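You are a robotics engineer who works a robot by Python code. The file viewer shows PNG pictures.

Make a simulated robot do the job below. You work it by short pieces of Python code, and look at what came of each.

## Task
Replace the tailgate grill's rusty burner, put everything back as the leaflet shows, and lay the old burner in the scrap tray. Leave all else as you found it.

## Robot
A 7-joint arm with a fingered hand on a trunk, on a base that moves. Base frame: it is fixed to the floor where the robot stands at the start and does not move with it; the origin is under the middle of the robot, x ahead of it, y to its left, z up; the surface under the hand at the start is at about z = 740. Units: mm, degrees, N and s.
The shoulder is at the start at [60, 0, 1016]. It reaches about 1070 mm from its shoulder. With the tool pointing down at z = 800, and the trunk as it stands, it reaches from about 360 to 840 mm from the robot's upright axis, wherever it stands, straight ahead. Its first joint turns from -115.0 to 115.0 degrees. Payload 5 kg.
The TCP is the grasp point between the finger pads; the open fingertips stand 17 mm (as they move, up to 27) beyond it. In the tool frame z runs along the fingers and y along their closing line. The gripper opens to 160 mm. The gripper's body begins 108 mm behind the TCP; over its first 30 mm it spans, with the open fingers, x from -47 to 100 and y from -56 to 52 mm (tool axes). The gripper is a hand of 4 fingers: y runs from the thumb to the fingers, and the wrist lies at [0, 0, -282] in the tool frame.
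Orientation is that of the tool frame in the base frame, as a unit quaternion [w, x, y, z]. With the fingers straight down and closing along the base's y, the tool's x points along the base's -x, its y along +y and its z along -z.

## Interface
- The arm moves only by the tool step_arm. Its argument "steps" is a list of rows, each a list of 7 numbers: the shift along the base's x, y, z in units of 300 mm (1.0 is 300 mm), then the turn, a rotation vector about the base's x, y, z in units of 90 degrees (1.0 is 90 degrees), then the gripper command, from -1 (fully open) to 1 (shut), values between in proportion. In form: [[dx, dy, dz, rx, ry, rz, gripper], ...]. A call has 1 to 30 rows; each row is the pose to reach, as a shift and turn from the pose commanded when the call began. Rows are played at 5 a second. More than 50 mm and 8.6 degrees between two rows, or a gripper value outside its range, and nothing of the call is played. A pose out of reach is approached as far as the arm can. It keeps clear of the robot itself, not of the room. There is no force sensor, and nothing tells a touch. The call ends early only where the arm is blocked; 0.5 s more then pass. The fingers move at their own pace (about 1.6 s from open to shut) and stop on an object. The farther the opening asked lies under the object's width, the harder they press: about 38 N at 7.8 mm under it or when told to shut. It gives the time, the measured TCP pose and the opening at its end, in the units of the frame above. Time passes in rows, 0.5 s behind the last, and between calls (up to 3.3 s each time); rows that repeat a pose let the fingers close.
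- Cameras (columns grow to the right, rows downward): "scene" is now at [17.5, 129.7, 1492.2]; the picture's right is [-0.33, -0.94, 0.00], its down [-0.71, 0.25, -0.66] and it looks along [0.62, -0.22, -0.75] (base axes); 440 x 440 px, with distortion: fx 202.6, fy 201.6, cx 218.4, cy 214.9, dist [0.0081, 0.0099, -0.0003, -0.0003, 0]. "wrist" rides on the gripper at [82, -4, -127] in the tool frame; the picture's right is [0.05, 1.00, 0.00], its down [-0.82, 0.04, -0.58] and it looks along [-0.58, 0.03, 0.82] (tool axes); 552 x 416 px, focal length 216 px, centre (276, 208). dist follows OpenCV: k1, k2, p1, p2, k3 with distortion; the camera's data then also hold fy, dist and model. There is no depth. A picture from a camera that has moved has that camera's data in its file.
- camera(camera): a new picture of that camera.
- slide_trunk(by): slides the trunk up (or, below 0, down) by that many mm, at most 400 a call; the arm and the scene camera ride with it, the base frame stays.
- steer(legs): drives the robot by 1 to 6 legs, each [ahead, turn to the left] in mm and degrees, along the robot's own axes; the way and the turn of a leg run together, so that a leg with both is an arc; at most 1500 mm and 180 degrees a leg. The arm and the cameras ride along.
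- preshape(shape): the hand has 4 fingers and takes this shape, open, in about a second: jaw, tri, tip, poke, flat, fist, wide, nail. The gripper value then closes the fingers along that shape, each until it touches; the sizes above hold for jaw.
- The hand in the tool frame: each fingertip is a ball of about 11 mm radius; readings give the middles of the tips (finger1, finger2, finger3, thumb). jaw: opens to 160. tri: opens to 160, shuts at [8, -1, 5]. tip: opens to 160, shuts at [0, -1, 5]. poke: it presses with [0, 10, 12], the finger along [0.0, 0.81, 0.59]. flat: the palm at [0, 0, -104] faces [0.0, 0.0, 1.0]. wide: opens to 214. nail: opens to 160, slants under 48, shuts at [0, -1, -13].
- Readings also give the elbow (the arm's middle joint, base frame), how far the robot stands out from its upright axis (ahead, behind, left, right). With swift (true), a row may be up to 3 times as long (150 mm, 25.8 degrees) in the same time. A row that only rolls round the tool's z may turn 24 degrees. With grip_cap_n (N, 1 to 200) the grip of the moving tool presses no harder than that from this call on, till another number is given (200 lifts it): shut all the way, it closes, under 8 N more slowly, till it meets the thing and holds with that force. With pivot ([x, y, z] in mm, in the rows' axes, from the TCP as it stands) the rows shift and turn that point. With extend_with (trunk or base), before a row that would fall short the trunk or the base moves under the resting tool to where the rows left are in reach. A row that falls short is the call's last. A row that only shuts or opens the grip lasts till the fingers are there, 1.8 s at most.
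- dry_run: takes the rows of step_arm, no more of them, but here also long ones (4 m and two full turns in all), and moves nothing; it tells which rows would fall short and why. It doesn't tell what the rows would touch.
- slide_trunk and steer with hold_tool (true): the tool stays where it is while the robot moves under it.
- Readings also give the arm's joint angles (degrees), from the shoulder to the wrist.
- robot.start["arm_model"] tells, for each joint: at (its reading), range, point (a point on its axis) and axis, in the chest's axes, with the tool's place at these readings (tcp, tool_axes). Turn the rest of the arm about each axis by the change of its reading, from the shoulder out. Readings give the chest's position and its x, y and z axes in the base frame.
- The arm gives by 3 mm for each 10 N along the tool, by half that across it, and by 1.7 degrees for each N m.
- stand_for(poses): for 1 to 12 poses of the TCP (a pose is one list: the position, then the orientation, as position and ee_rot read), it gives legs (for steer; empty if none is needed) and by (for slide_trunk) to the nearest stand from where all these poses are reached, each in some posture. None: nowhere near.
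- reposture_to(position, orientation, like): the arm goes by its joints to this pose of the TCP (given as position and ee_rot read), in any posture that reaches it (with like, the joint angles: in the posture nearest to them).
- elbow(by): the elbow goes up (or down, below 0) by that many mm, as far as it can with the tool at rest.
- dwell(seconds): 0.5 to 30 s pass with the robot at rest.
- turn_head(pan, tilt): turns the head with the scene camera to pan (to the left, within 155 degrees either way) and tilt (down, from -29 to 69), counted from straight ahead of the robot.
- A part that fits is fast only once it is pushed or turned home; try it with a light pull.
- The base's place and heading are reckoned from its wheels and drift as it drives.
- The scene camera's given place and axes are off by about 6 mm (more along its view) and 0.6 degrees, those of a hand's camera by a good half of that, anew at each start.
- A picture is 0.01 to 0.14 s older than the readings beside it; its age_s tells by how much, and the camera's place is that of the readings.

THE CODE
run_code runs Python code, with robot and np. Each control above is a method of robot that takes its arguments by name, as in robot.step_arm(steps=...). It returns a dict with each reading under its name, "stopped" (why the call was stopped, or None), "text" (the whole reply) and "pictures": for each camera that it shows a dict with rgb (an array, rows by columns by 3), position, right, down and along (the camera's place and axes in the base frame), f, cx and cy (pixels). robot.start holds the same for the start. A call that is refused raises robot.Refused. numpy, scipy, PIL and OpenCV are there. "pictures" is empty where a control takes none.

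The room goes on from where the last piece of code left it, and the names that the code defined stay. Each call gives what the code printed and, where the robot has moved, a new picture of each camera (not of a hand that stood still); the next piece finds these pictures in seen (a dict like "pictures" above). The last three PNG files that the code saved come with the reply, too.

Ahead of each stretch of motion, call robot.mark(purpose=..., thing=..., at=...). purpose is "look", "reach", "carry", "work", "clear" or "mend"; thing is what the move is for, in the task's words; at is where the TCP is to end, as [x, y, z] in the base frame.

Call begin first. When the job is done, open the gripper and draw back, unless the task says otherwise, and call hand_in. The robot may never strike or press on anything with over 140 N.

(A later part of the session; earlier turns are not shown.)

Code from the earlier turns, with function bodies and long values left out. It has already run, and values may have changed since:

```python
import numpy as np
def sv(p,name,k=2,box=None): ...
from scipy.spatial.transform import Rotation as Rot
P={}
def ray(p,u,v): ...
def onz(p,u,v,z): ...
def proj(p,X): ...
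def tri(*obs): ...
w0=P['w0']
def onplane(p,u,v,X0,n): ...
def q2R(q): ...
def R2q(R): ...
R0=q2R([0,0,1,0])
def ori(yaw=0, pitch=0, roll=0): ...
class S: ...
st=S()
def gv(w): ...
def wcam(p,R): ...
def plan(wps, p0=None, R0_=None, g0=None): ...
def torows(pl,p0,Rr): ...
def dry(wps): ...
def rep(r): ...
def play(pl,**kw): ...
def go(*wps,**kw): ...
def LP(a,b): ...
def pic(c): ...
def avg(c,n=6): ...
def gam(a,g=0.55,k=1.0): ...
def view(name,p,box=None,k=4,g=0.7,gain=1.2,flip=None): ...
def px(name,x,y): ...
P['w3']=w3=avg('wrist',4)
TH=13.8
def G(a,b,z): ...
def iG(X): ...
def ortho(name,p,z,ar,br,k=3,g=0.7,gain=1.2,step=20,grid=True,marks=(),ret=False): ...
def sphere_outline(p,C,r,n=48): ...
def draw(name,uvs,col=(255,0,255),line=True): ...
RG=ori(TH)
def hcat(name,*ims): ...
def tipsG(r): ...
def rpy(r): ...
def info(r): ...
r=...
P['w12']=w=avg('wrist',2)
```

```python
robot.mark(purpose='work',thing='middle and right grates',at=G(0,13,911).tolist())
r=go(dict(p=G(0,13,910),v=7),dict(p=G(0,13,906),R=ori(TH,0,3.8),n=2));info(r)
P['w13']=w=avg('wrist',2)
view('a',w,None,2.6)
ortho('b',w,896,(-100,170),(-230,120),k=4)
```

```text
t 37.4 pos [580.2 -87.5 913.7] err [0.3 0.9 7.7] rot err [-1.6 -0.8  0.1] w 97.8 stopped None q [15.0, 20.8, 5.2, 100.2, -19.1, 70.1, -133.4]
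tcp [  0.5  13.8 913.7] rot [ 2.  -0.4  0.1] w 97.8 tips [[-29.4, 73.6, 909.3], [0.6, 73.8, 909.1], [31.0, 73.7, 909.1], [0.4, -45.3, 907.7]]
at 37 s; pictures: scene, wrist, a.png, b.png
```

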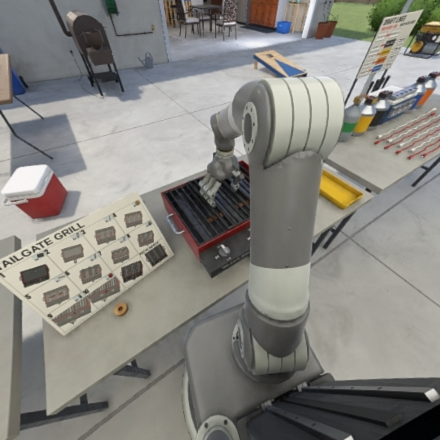

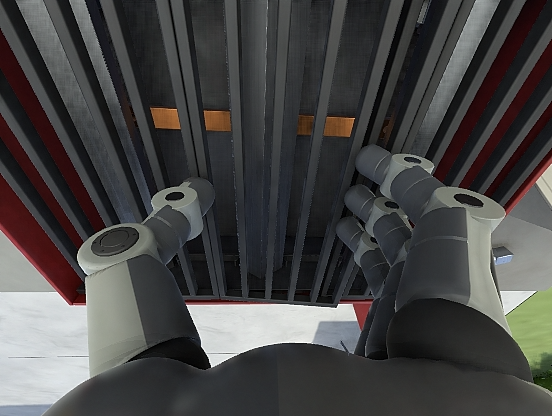

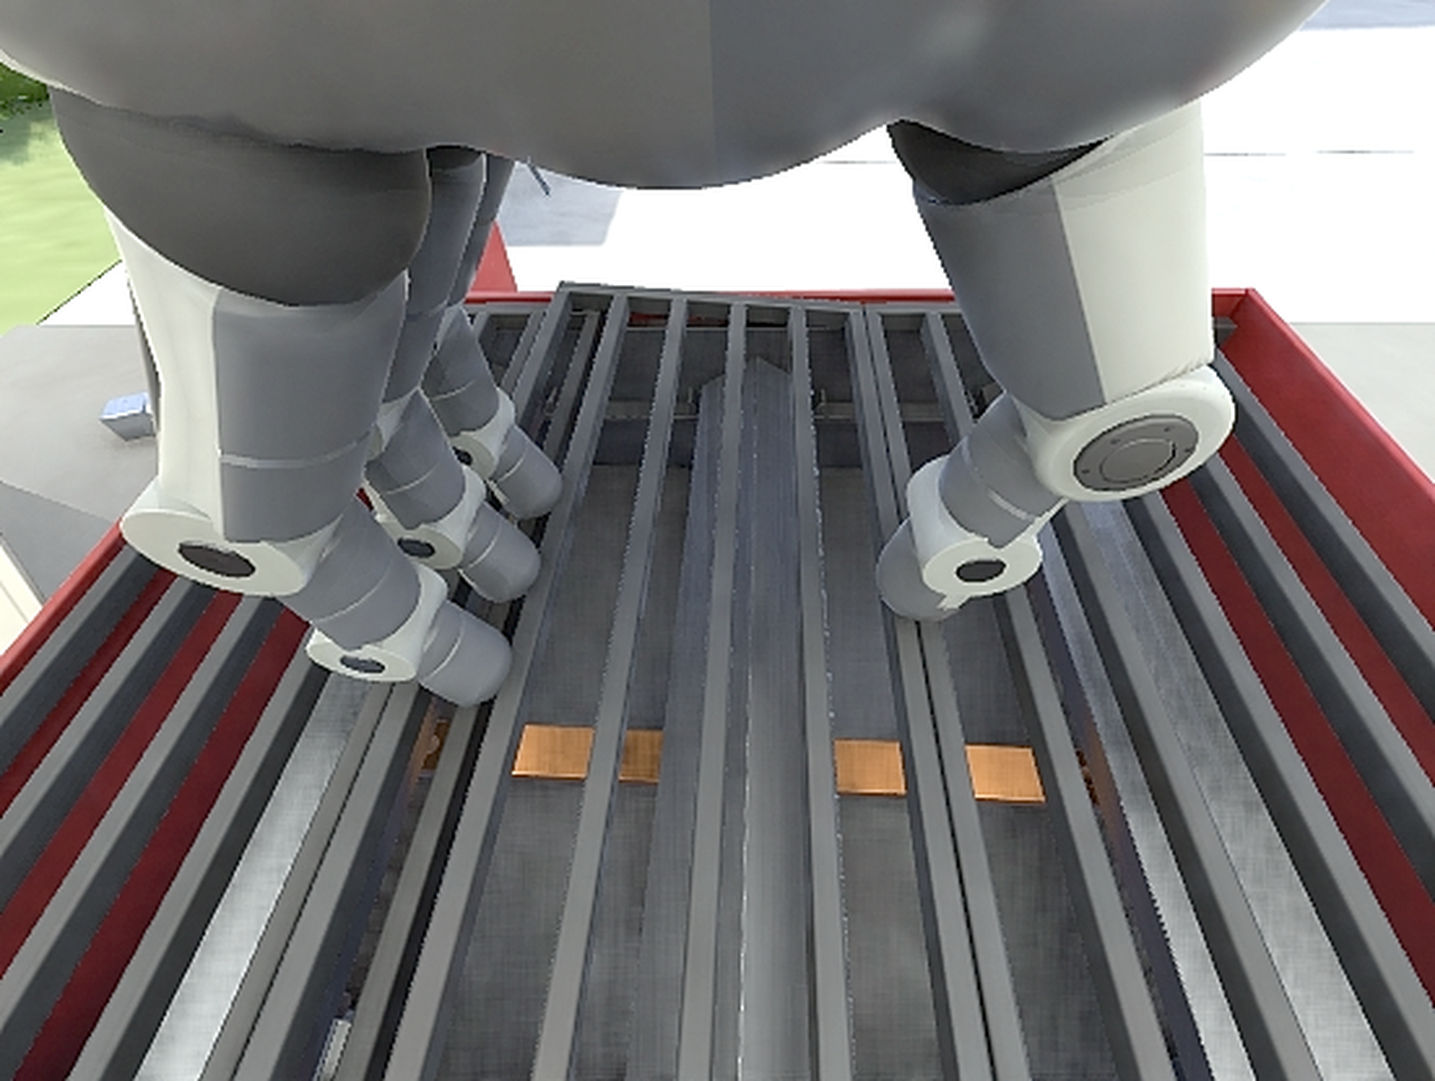

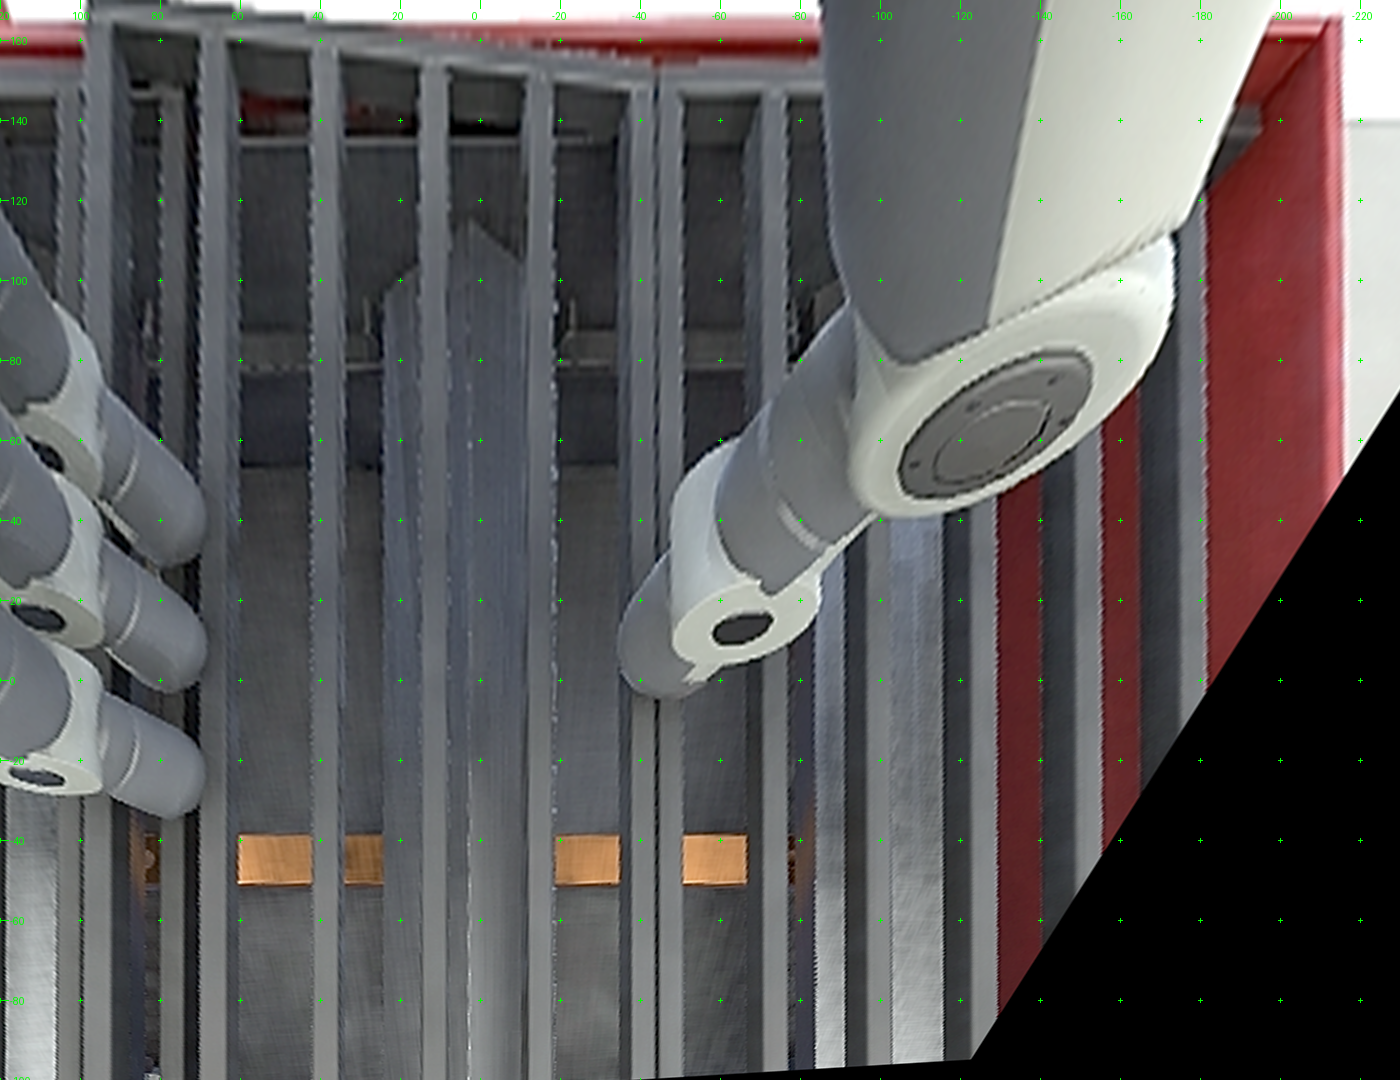

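```python
robot.mark(purpose='clear',thing='middle grate',at=G(0,12,926).tolist())
r=go(dict(p=G(0,13,912),R=ori(TH,0,2.5),g=gv(100),gnow=True,n=2),dict(p=G(0,12,926),R=ori(TH,0,1.5),v=5));info(r)
P['w14']=w=avg('wrist',2)
view('a',w,None,2.6)
ortho('b',w,896,(-100,170),(-230,120),k=4)
```

```text
t 38.9 pos [580.  -89.5 925.8] err [-0.1 -0.2 -0.2] rot err [-0.   0.2 -0. ] w 100.0 stopped None q [14.6, 19.9, 5.1, 99.6, -20.6, 72.1, -133.3]
tcp [ -0.2  11.9 925.8] rot [ 1.5  0.2 -0. ] w 100.0 tips [[-30.7, 72.8, 921.5], [0.0, 71.8, 920.7], [30.3, 72.7, 921.1], [-0.4, -50.0, 920.3]]
at 39 s; pictures: scene, wrist, a.png, b.png
```

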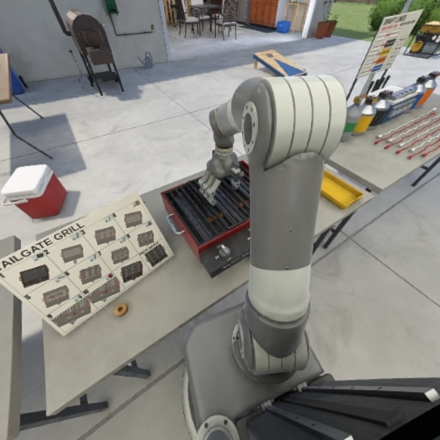

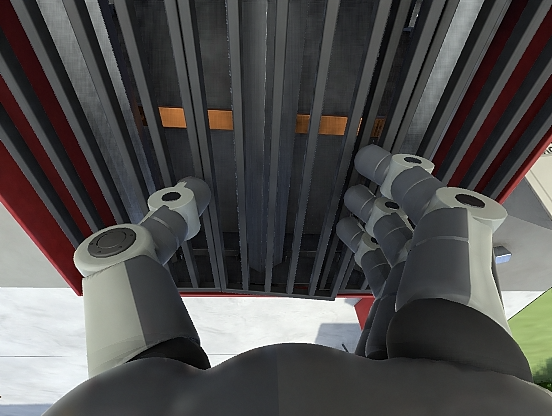

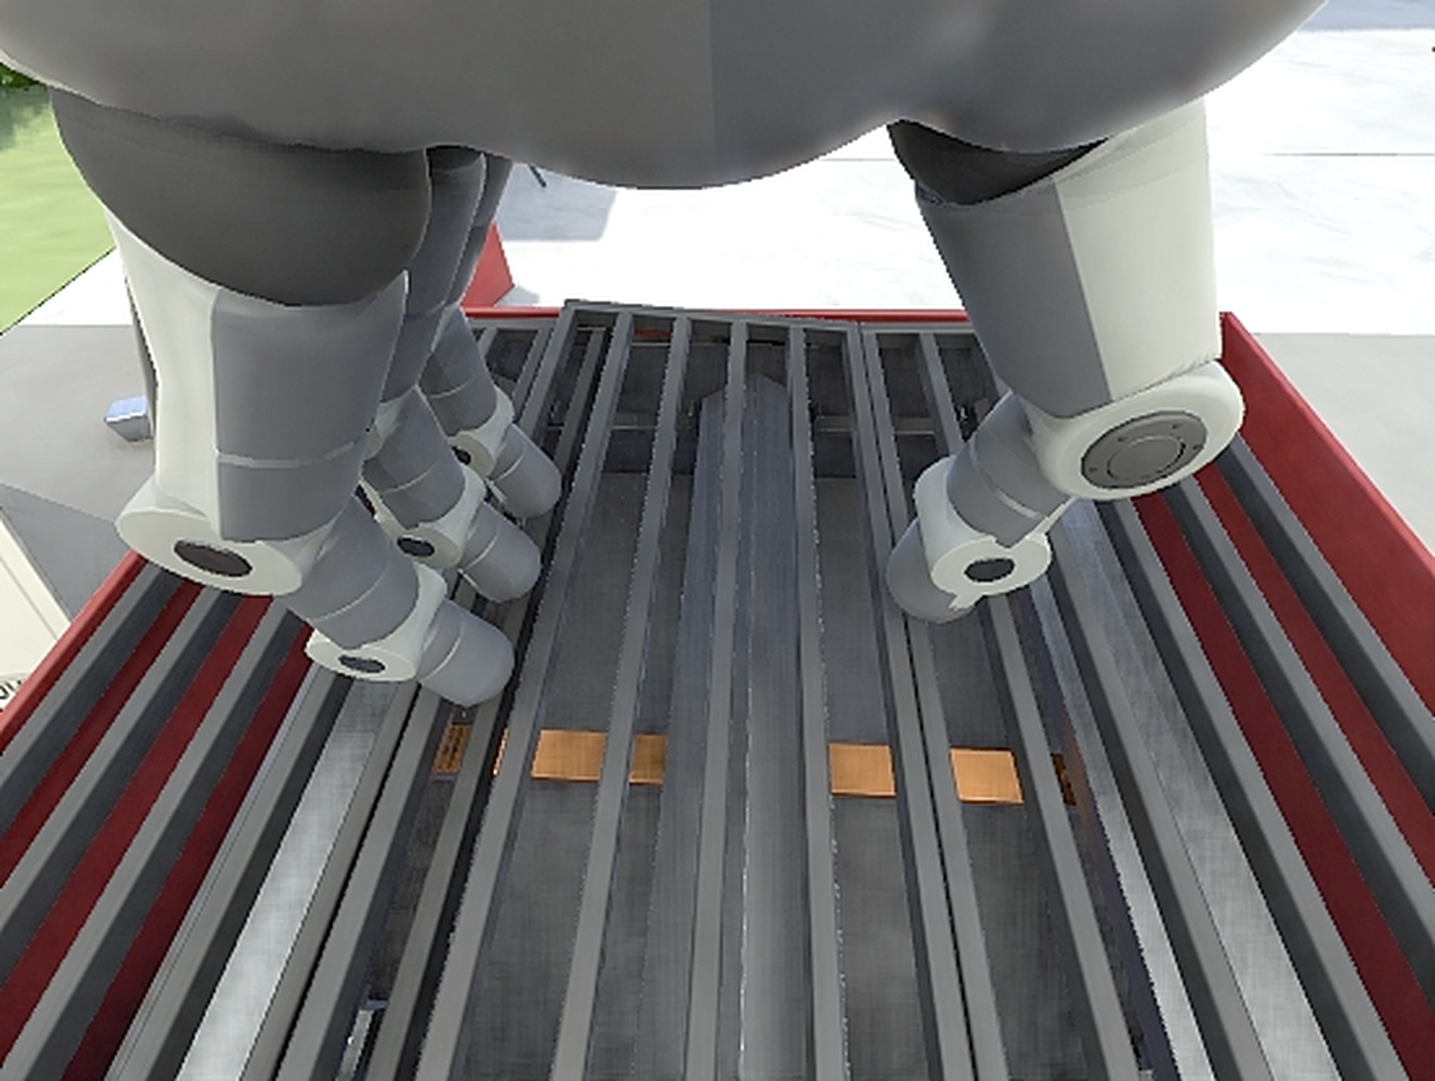

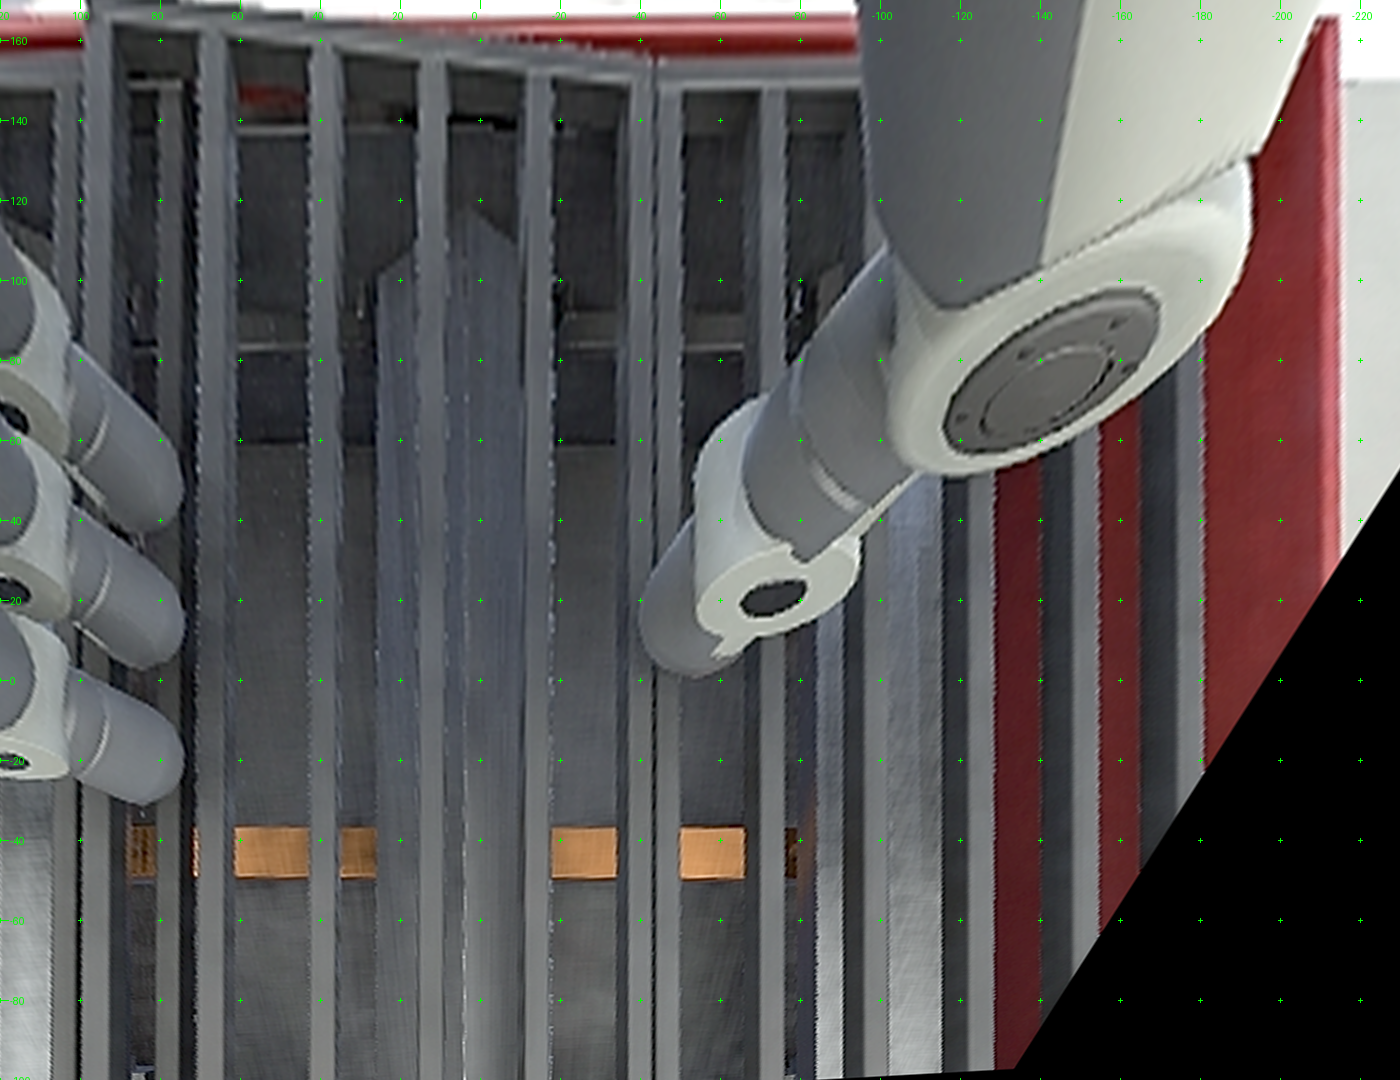

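```python
robot.mark(purpose='reach',thing='right grate',at=G(0,-126,903).tolist())
r=go(dict(p=G(0,-100,930),R=ori(TH,0,0),g=gv(111),gnow=True,v=38),dict(p=G(0,-126,918),v=14));info(r)
P['w15']=w=avg('wrist',2);print(iG(w['position']))
ortho('b',w,896,(-100,170),(-250,-10),k=4)
```

```text
t 40.5 pos [ 613.6 -224.5  916.9] err [ 0.5 -1.1 -1.1] rot err [0.  0.  0.1] w 110.4 stopped None q [23.8, 29.4, 2.3, 86.2, -22.4, 75.9, -146.5]
tcp [   0.3 -127.2  916.9] rot [0.  0.  0.1] w 110.4 tips [[-29.9, -61.8, 910.2], [0.2, -60.5, 910.5], [30.1, -60.9, 910.4], [0.3, -195.1, 913.1]]
[ -82.2 -131.9 1042.8]
at 41 s; pictures: scene, wrist, b.png
```

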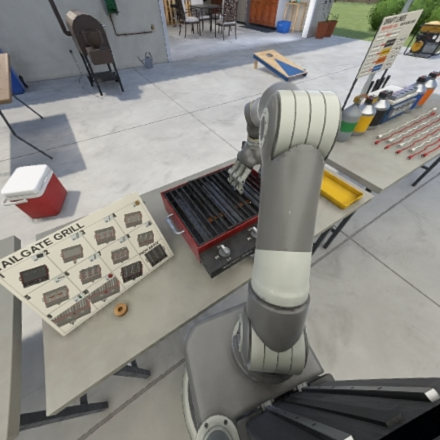

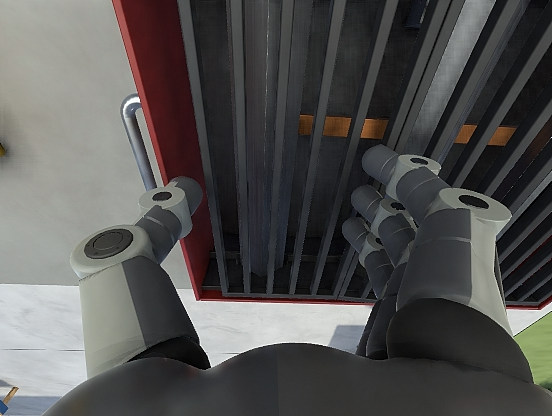

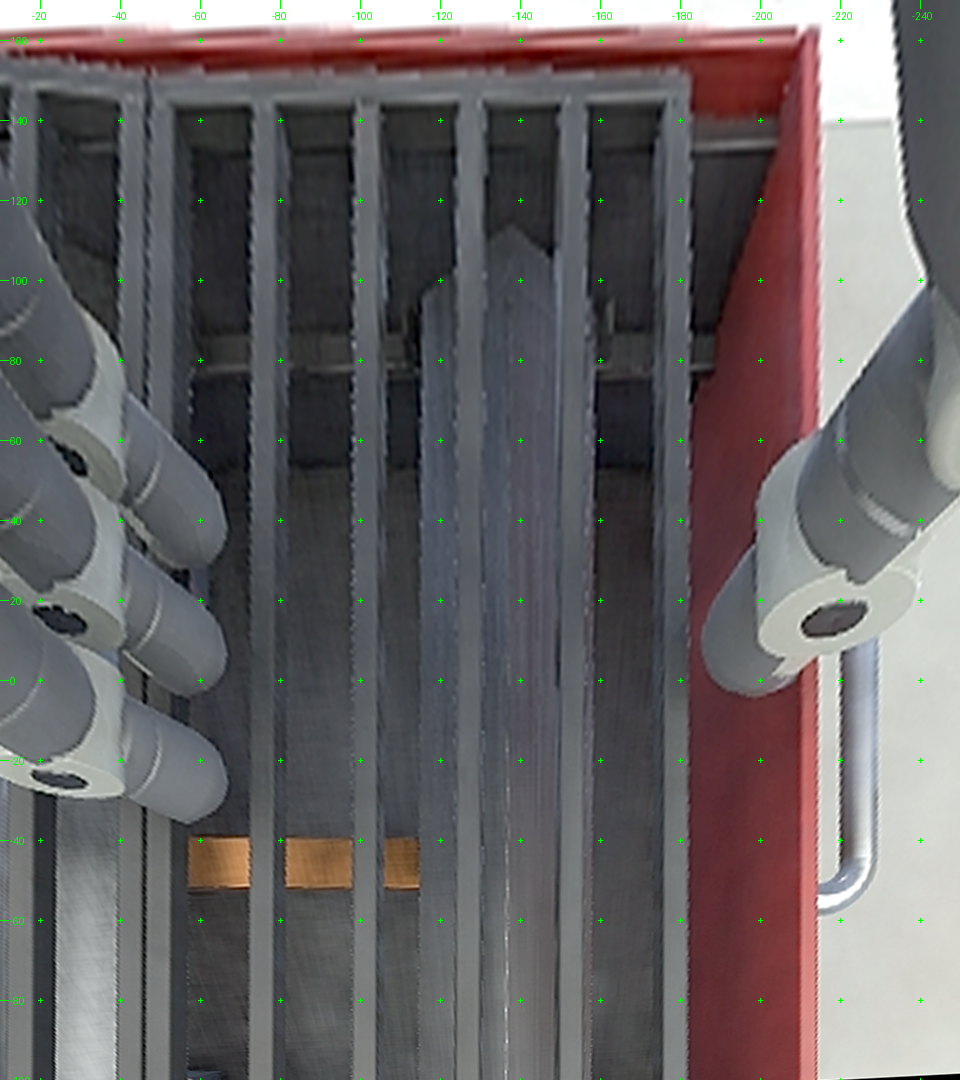

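```python
r=go(dict(p=G(0,-127.3,910),R=ori(TH,0,0.3)),dict(p=G(0,-127.3,904)),dict(p=G(0,-127.3,893),R=ori(TH,0,-2.2),n=3));info(r)
```

```text
t 42.0 pos [ 613.7 -226.2  904.9] err [ 0.3 -1.6 11.9] rot err [ 2.3 -0.  -0.2] w 109.4 stopped None q [22.7, 30.3, 0.5, 86.8, -20.5, 73.8, -146.5]
tcp [  -0.1 -128.9  904.9] rot [ 0.  -0.6 -0.2] w 109.4 tips [[-29.1, -63.3, 898.2], [-0.6, -63.8, 899.0], [29.6, -63.5, 899.4], [-0.4, -196.8, 901.0]]
at 42 s; pictures: scene, wrist
```

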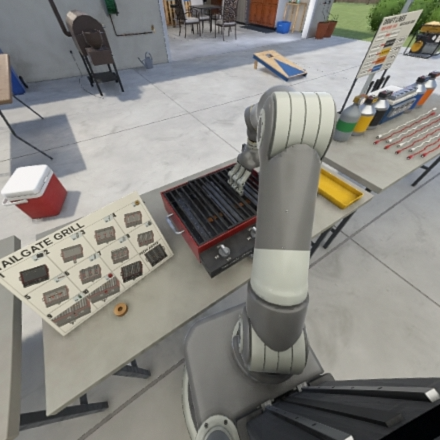

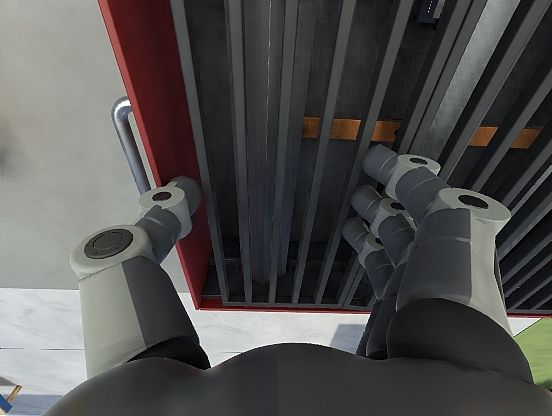

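```python
r=go(dict(p=G(0,-126.8,891),R=ori(TH,0,-0.7),n=2));info(r)
r=go(dict(g=1.0),dict(n=1),grip_cap_n=200);info(r)
if r['gripper_width']>103:
    robot.mark(purpose='carry',thing='right grate',at=G(-130,-360,748).tolist())
    r=go(dict(p=G(0,-127.5,902),R=ori(TH,0,1.2),n=2),dict(p=G(0,-128.5,912),v=5),dict(p=G(0,-129,940),v=10));info(r)
P['w16']=w=avg('wrist',2)
view('a',w,None,2.6)
```

```text
t 42.9 pos [ 614.9 -226.7  902. ] err [ 1.7 -2.6 11. ] rot err [ 2.4  0.  -0. ] w 110.2 stopped None q [23.7, 31.2, 1.1, 85.8, -19.7, 75.0, -148.2]
tcp [   1.  -129.7  902. ] rot [ 1.7 -0.5 -0. ] w 110.2 tips [[-29.2, -62.8, 897.5], [1.0, -63.7, 897.9], [30.8, -64.0, 898.4], [0.9, -197.4, 896.2]]
t 44.0 pos [ 614.6 -225.5  902.6] err [ 1.4 -1.4 11.6] rot err [ 2.  -0.   0.1] w 101.6 stopped None q [23.4, 31.0, 1.0, 86.2, -20.0, 74.6, -147.6]
tcp [   1.  -128.4  902.6] rot [ 1.2 -0.5  0.1] w 101.6 tips [[-29.7, -65.7, 897.6], [0.7, -65.5, 897.9], [30.5, -66.0, 898.0], [1.2, -193.5, 896.8]]
at 44 s; pictures: scene, wrist, a.png
```

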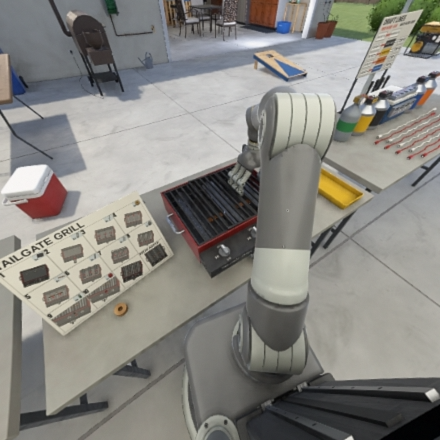

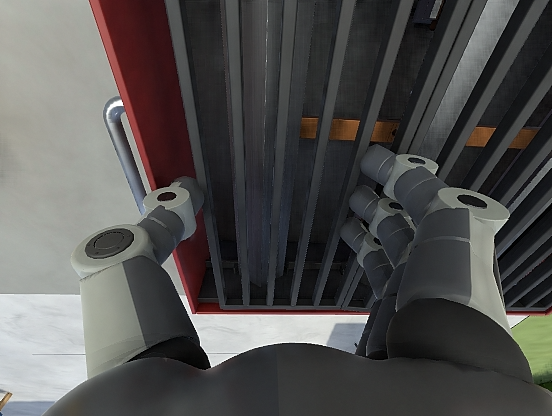

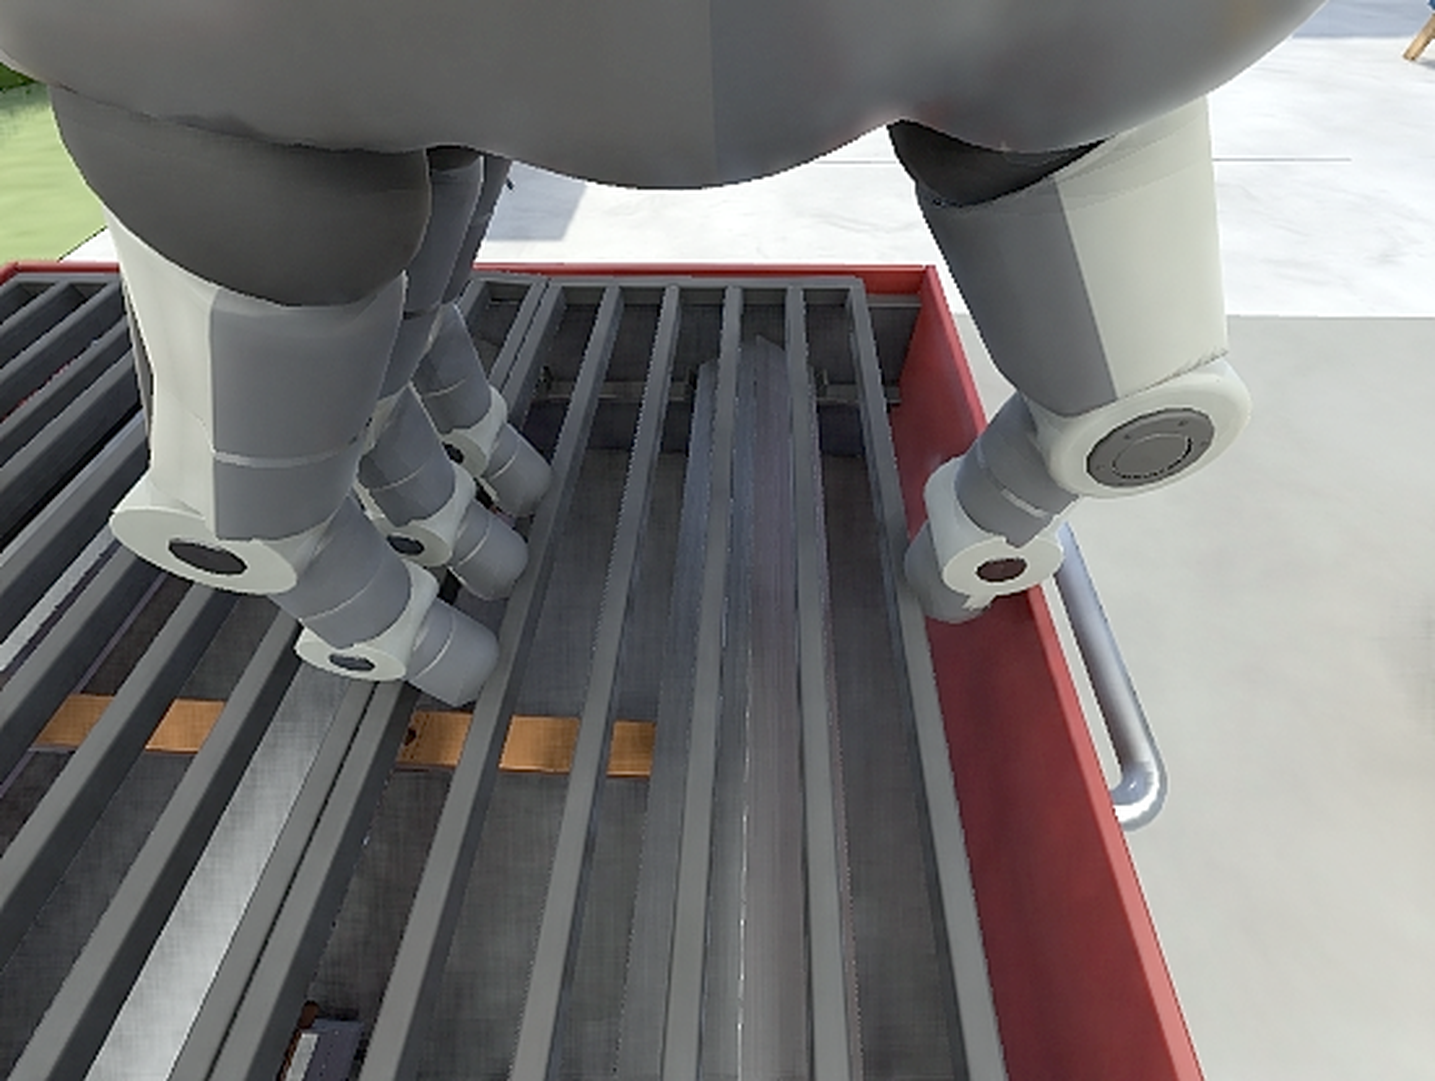

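```python
robot.mark(purpose='carry',thing='right grate',at=G(-130,-360,748).tolist())
r=go(dict(p=G(0,-127.8,902),R=ori(TH,0,1.2),n=2),dict(p=G(0,-128.5,912),v=5),dict(p=G(0,-129,940),v=10));info(r)
P['w17']=w=avg('wrist',2)
view('a',w,None,2.6)
view('b',pic('scene'),(150,140,270,270),8)
```

```text
t 45.9 pos [ 615.1 -225.2  939.7] err [ 1.3  1.1 -0.3] rot err [-0.3  0.1 -0. ] w 101.0 stopped None q [23.0, 29.0, 0.8, 83.3, -22.7, 80.7, -149.3]
tcp [   1.5 -128.3  939.7] rot [ 0.9  0.1 -0. ] w 101.0 tips [[-29.0, -65.5, 934.7], [1.4, -65.4, 934.7], [31.2, -65.9, 934.5], [1.6, -193.4, 934.2]]
at 46 s; pictures: scene, wrist, a.png, b.png
```

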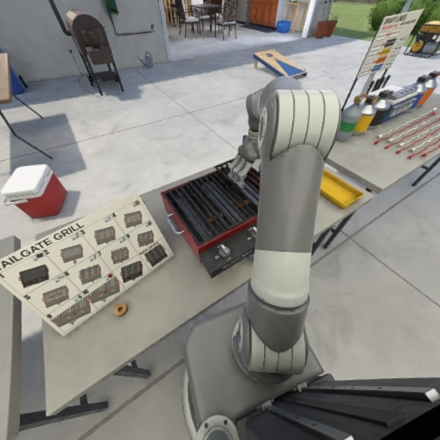

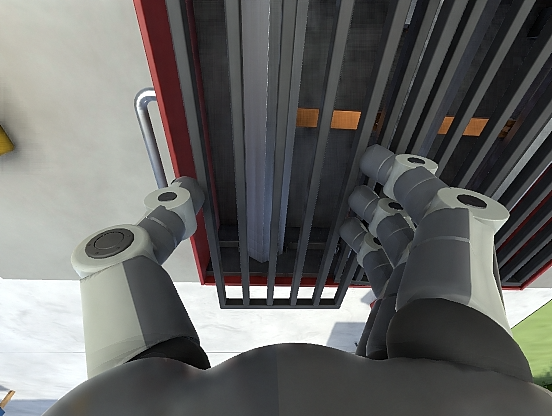

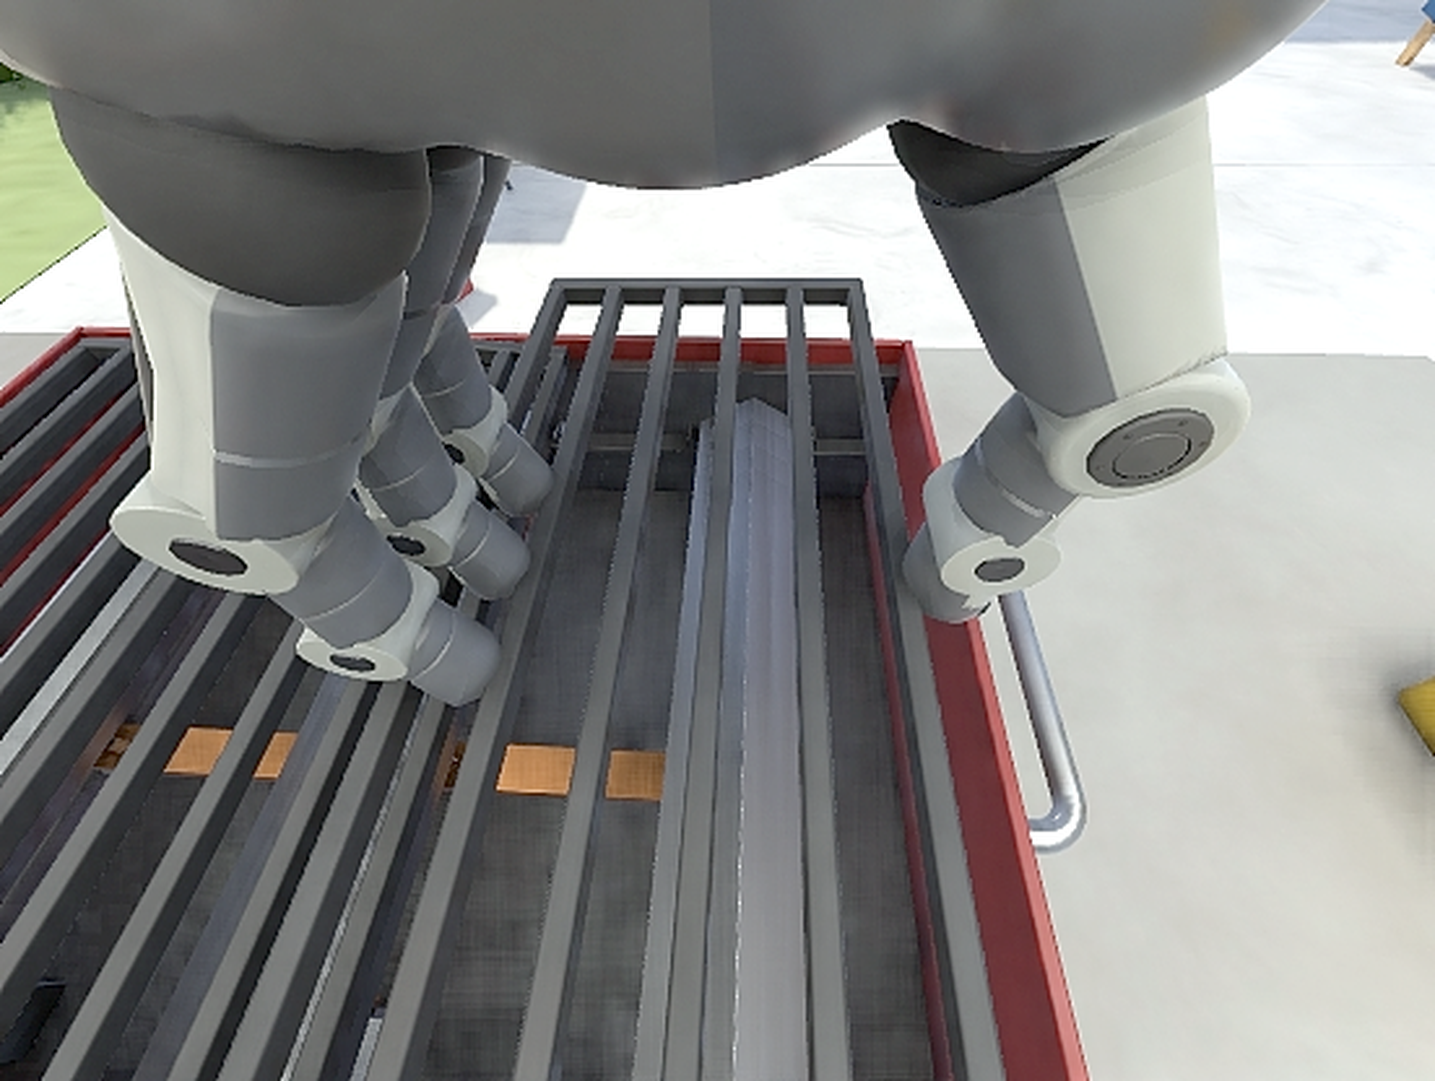

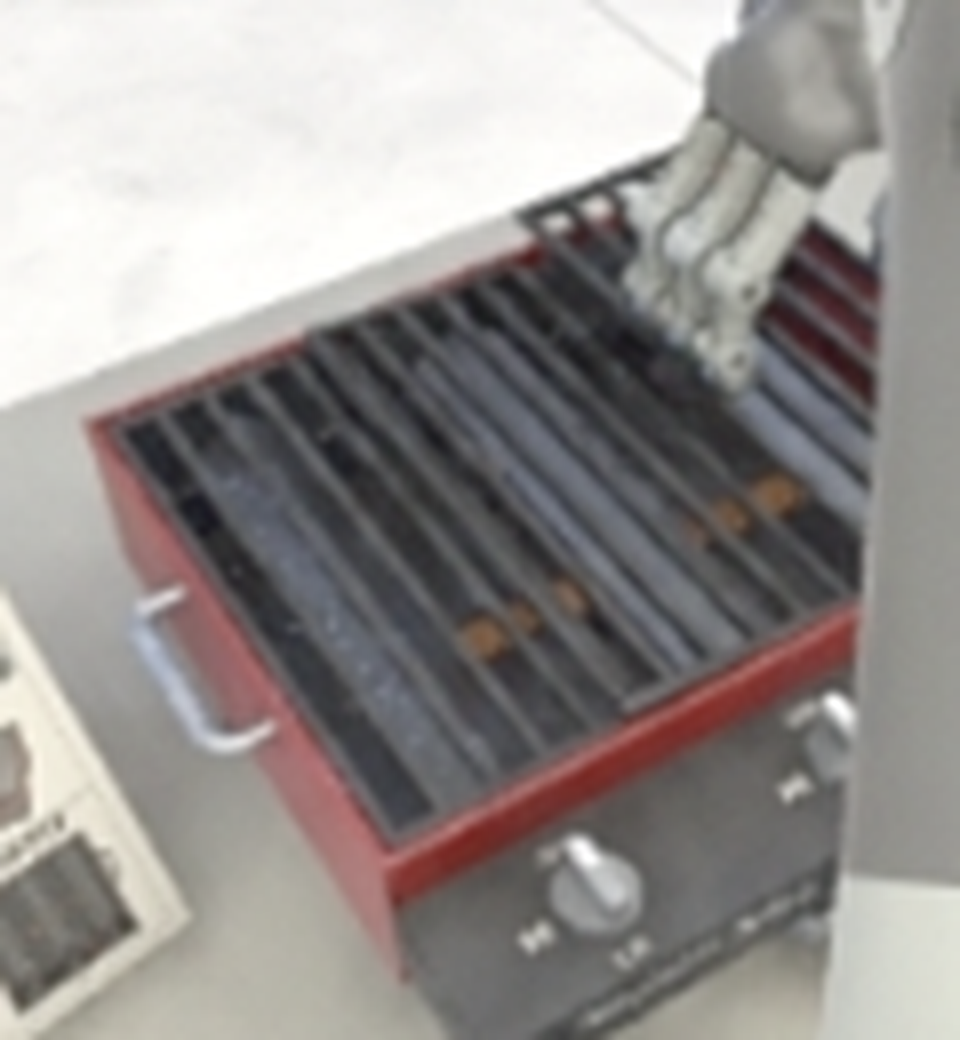

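```python
view('a',w3,(400,215,552,300),8,1,1)
view('b',P['w17'],(492,110,552,300),6,1,1)
view('c',w0,(492,90,552,260),6,1,1)
print(dry([dict(p=G(-60,-345,950)),dict(p=G(-135,-345,800)),dict(p=G(-135,-345,755))]))
```

```text
every row is in reach
fingertips at the last pose, as now bent (base frame): [[490.0, -414.0, 750.0], [519.0, -407.0, 750.0], [548.0, -399.0, 750.0], [550.0, -531.0, 750.0]]
at 46 s; pictures: scene, wrist, a.png, b.png, c.png
```

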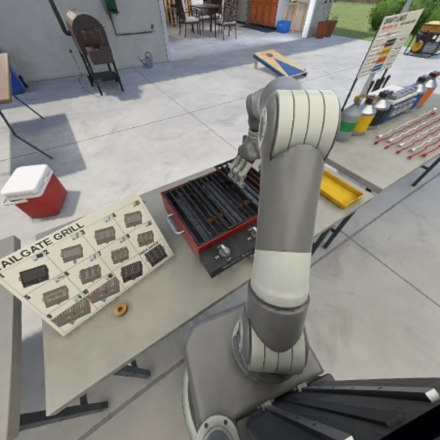

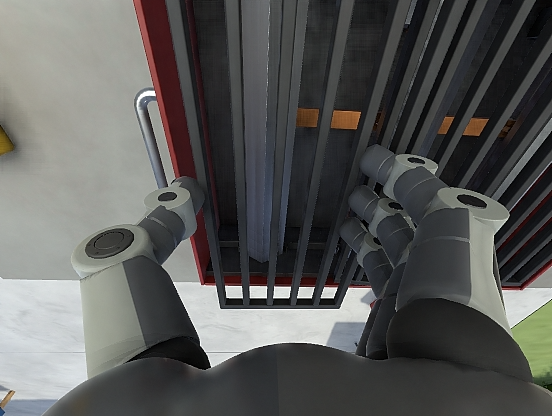

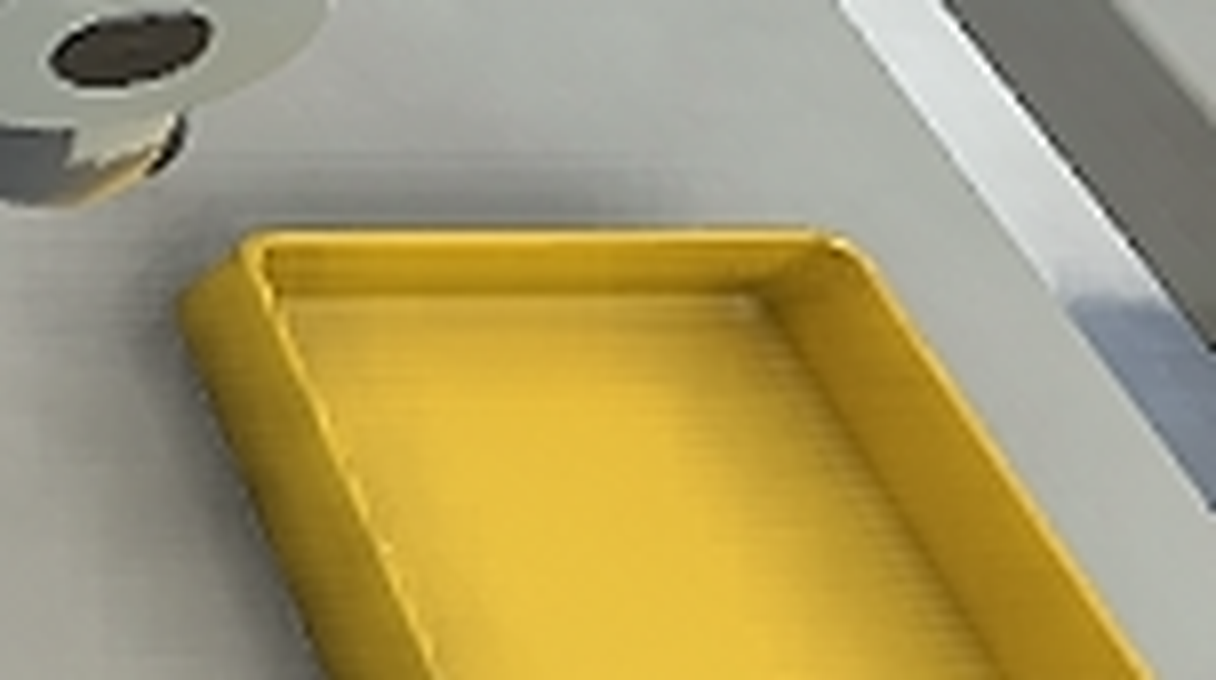

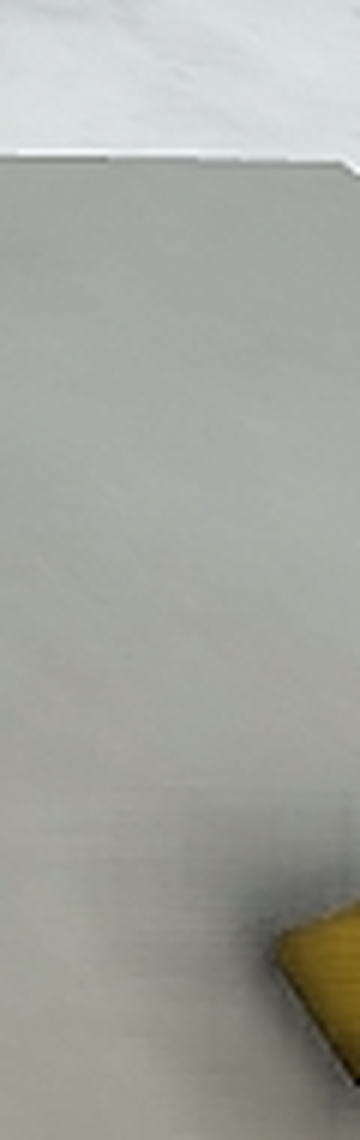

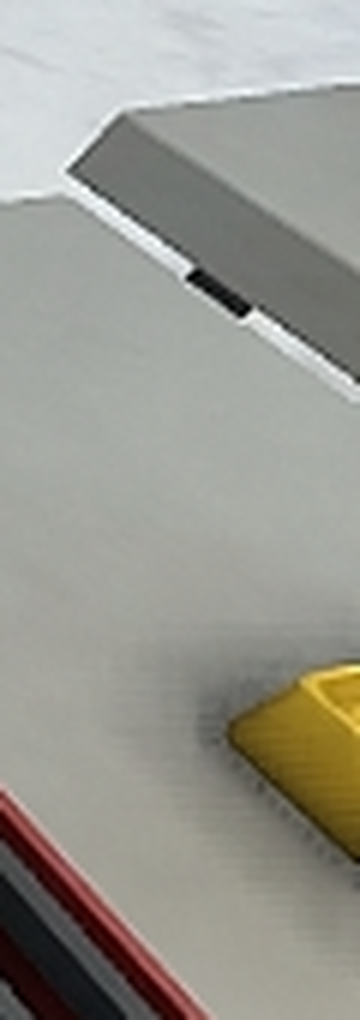

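```python
X,e_=tri(px('a',178,308),px('b',274,942),px('c',226,730));print(iG(X),e_)
X,e_=tri(px('b',343,162),px('c',62,196));print(iG(X),e_)
def smooth(pts,R1=None,v=40,rad=40,g=None,ease=True,w=7.8):
    # rounded polyline from the commanded pose through pts; returns plan
    Pn=[st.p]+[np.array(q,float) for q in pts];path=[Pn[0]]
    for i in range(1,len(Pn)-1):
        a,b,c=Pn[i-1],Pn[i],Pn[i+1];la,lc=np.linalg.norm(a-b),np.linalg.norm(c-b);d=min(rad,la*0.5,lc*0.5)
        A=b+(a-b)/la*d;C=b+(c-b)/lc*d
        for t in np.linspace(0,1,9): path.append((1-t)**2*A+2*t*(1-t)*b+t*t*C)
    path.append(Pn[-1]);path=np.array(path);sl=np.r_[0,np.cumsum(np.linalg.norm(np.diff(path,axis=0),axis=1))];L=sl[-1]
    R1=R1 if R1 is not None else st.R;dr=(R1*st.R.inv()).as_rotvec();ang=np.degrees(np.linalg.norm(dr))
    n=max(2,int(np.ceil(max(L/v,ang/w)))+(2 if ease else 0))
    wt=np.ones(n)
    if ease and n>=5: wt[0]=0.35;wt[1]=0.7;wt[-1]=0.3;wt[-2]=0.65
    u=np.cumsum(wt)/wt.sum()
    return [(np.array([np.interp(t*L,sl,path[:,k]) for k in range(3)]),Rot.from_rotvec(dr*t)*st.R,st.g if g is None else g) for t in u]
r=play(smooth([G(-10,-200,950),G(-135,-345,935),G(-135,-345,780)],v=34));info(r)
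P['w18']=w=avg('wrist',2)
view('a',w,None,2.6)
```

```text
[  56.9 -521.4  739.9] [2.1, 1.1, 2.1]
[ 393.4 -763.   729.5] [0.0, 0.0]
t 49.9 pos [ 534.1 -468.1  779.5] err [-0.1  0.1 -0.5] rot err [-0.3  0.1 -0. ] w 101.0 stopped None q [47.6, 48.9, 4.6, 73.8, -22.3, 68.3, -165.3]
tcp [-135.1 -344.8  779.5] rot [ 0.9  0.1 -0. ] w 101.0 tips [[-165.6, -282.0, 774.5], [-135.2, -281.9, 774.5], [-105.4, -282.5, 774.3], [-135.0, -410.0, 774.0]]
at 50 s; pictures: scene, wrist, a.png
```

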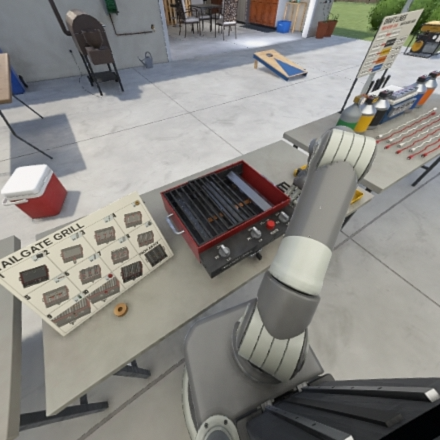

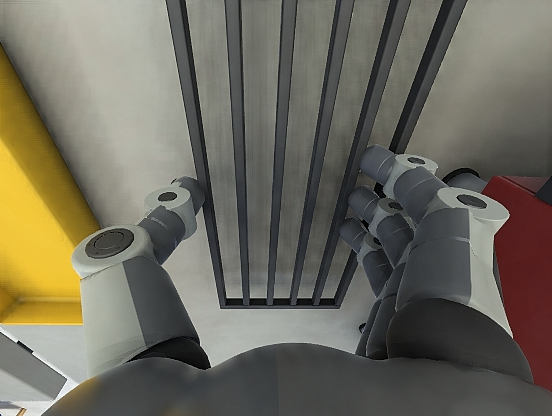

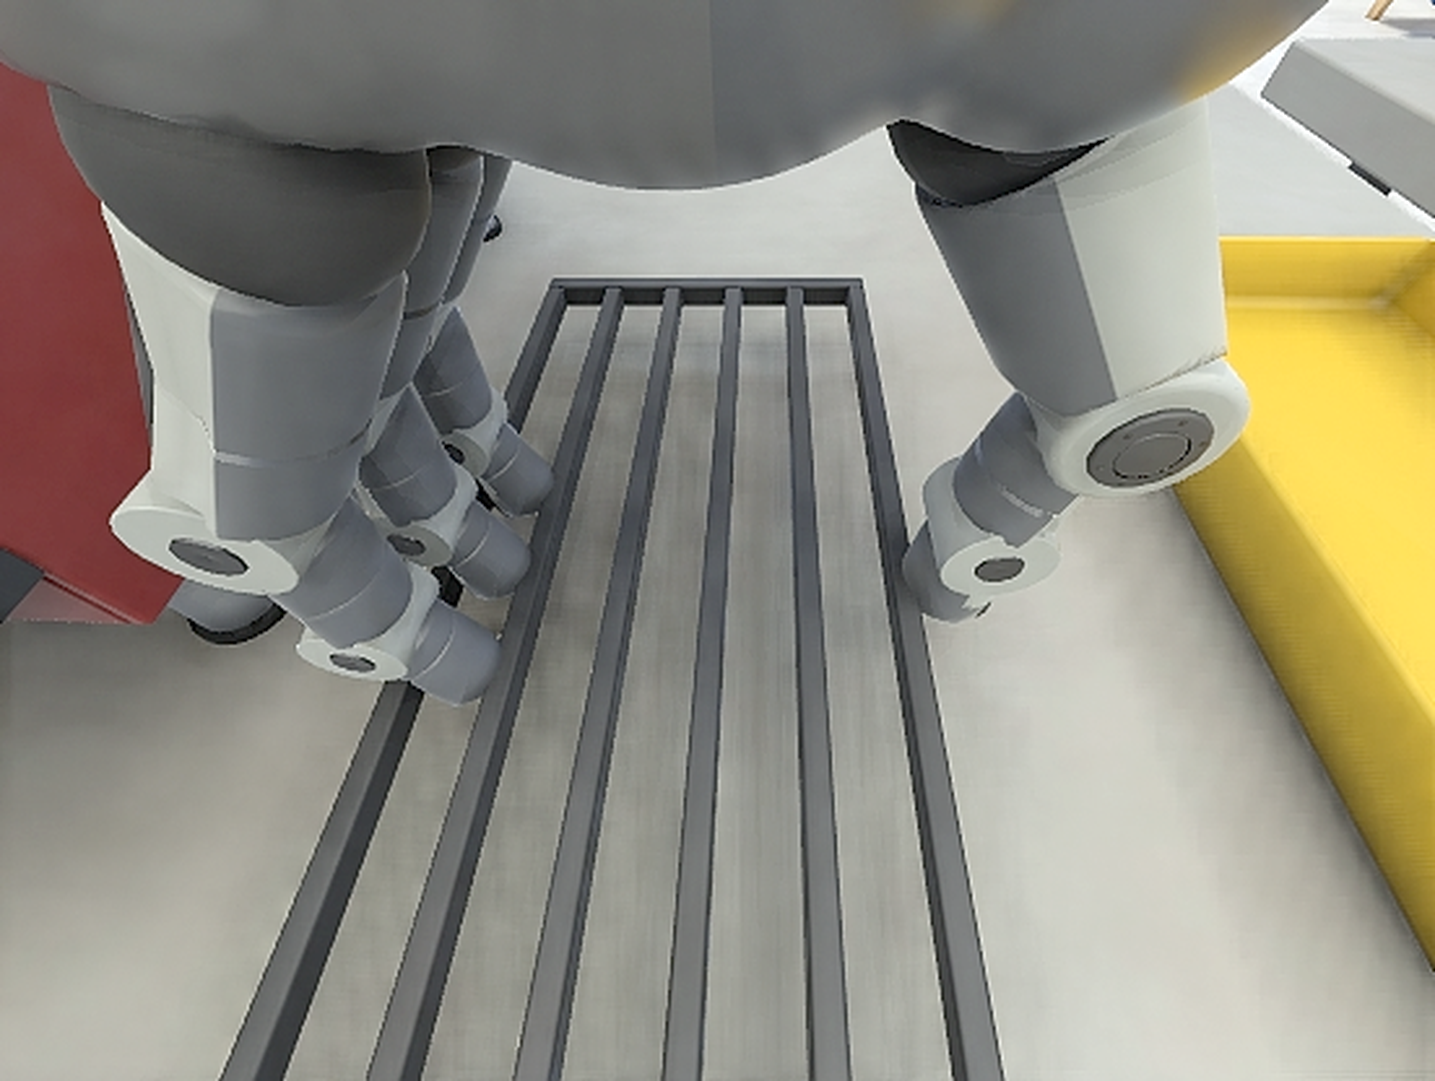

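```python
r=go(dict(p=G(-135,-345,762),v=9),dict(p=G(-135,-345,753),v=4.5));info(r)
P['s4']=avg('scene',6)
view('a',P['s4'],(150,140,330,290),8,0.7,1.2)
```

```text
t 51.1 pos [ 533.4 -468.7  757.4] err [-0.8 -0.5  4.4] rot err [-0.4 -0.1 -0. ] w 101.1 stopped None q [47.8, 50.7, 4.7, 74.1, -21.8, 65.6, -164.2]
tcp [-135.9 -345.3  757.4] rot [ 0.8  0.  -0. ] w 101.1 tips [[-166.5, -282.5, 752.2], [-136.1, -282.4, 752.3], [-106.3, -282.9, 752.1], [-135.8, -410.4, 752.1]]
at 51 s; pictures: scene, wrist, a.png
```

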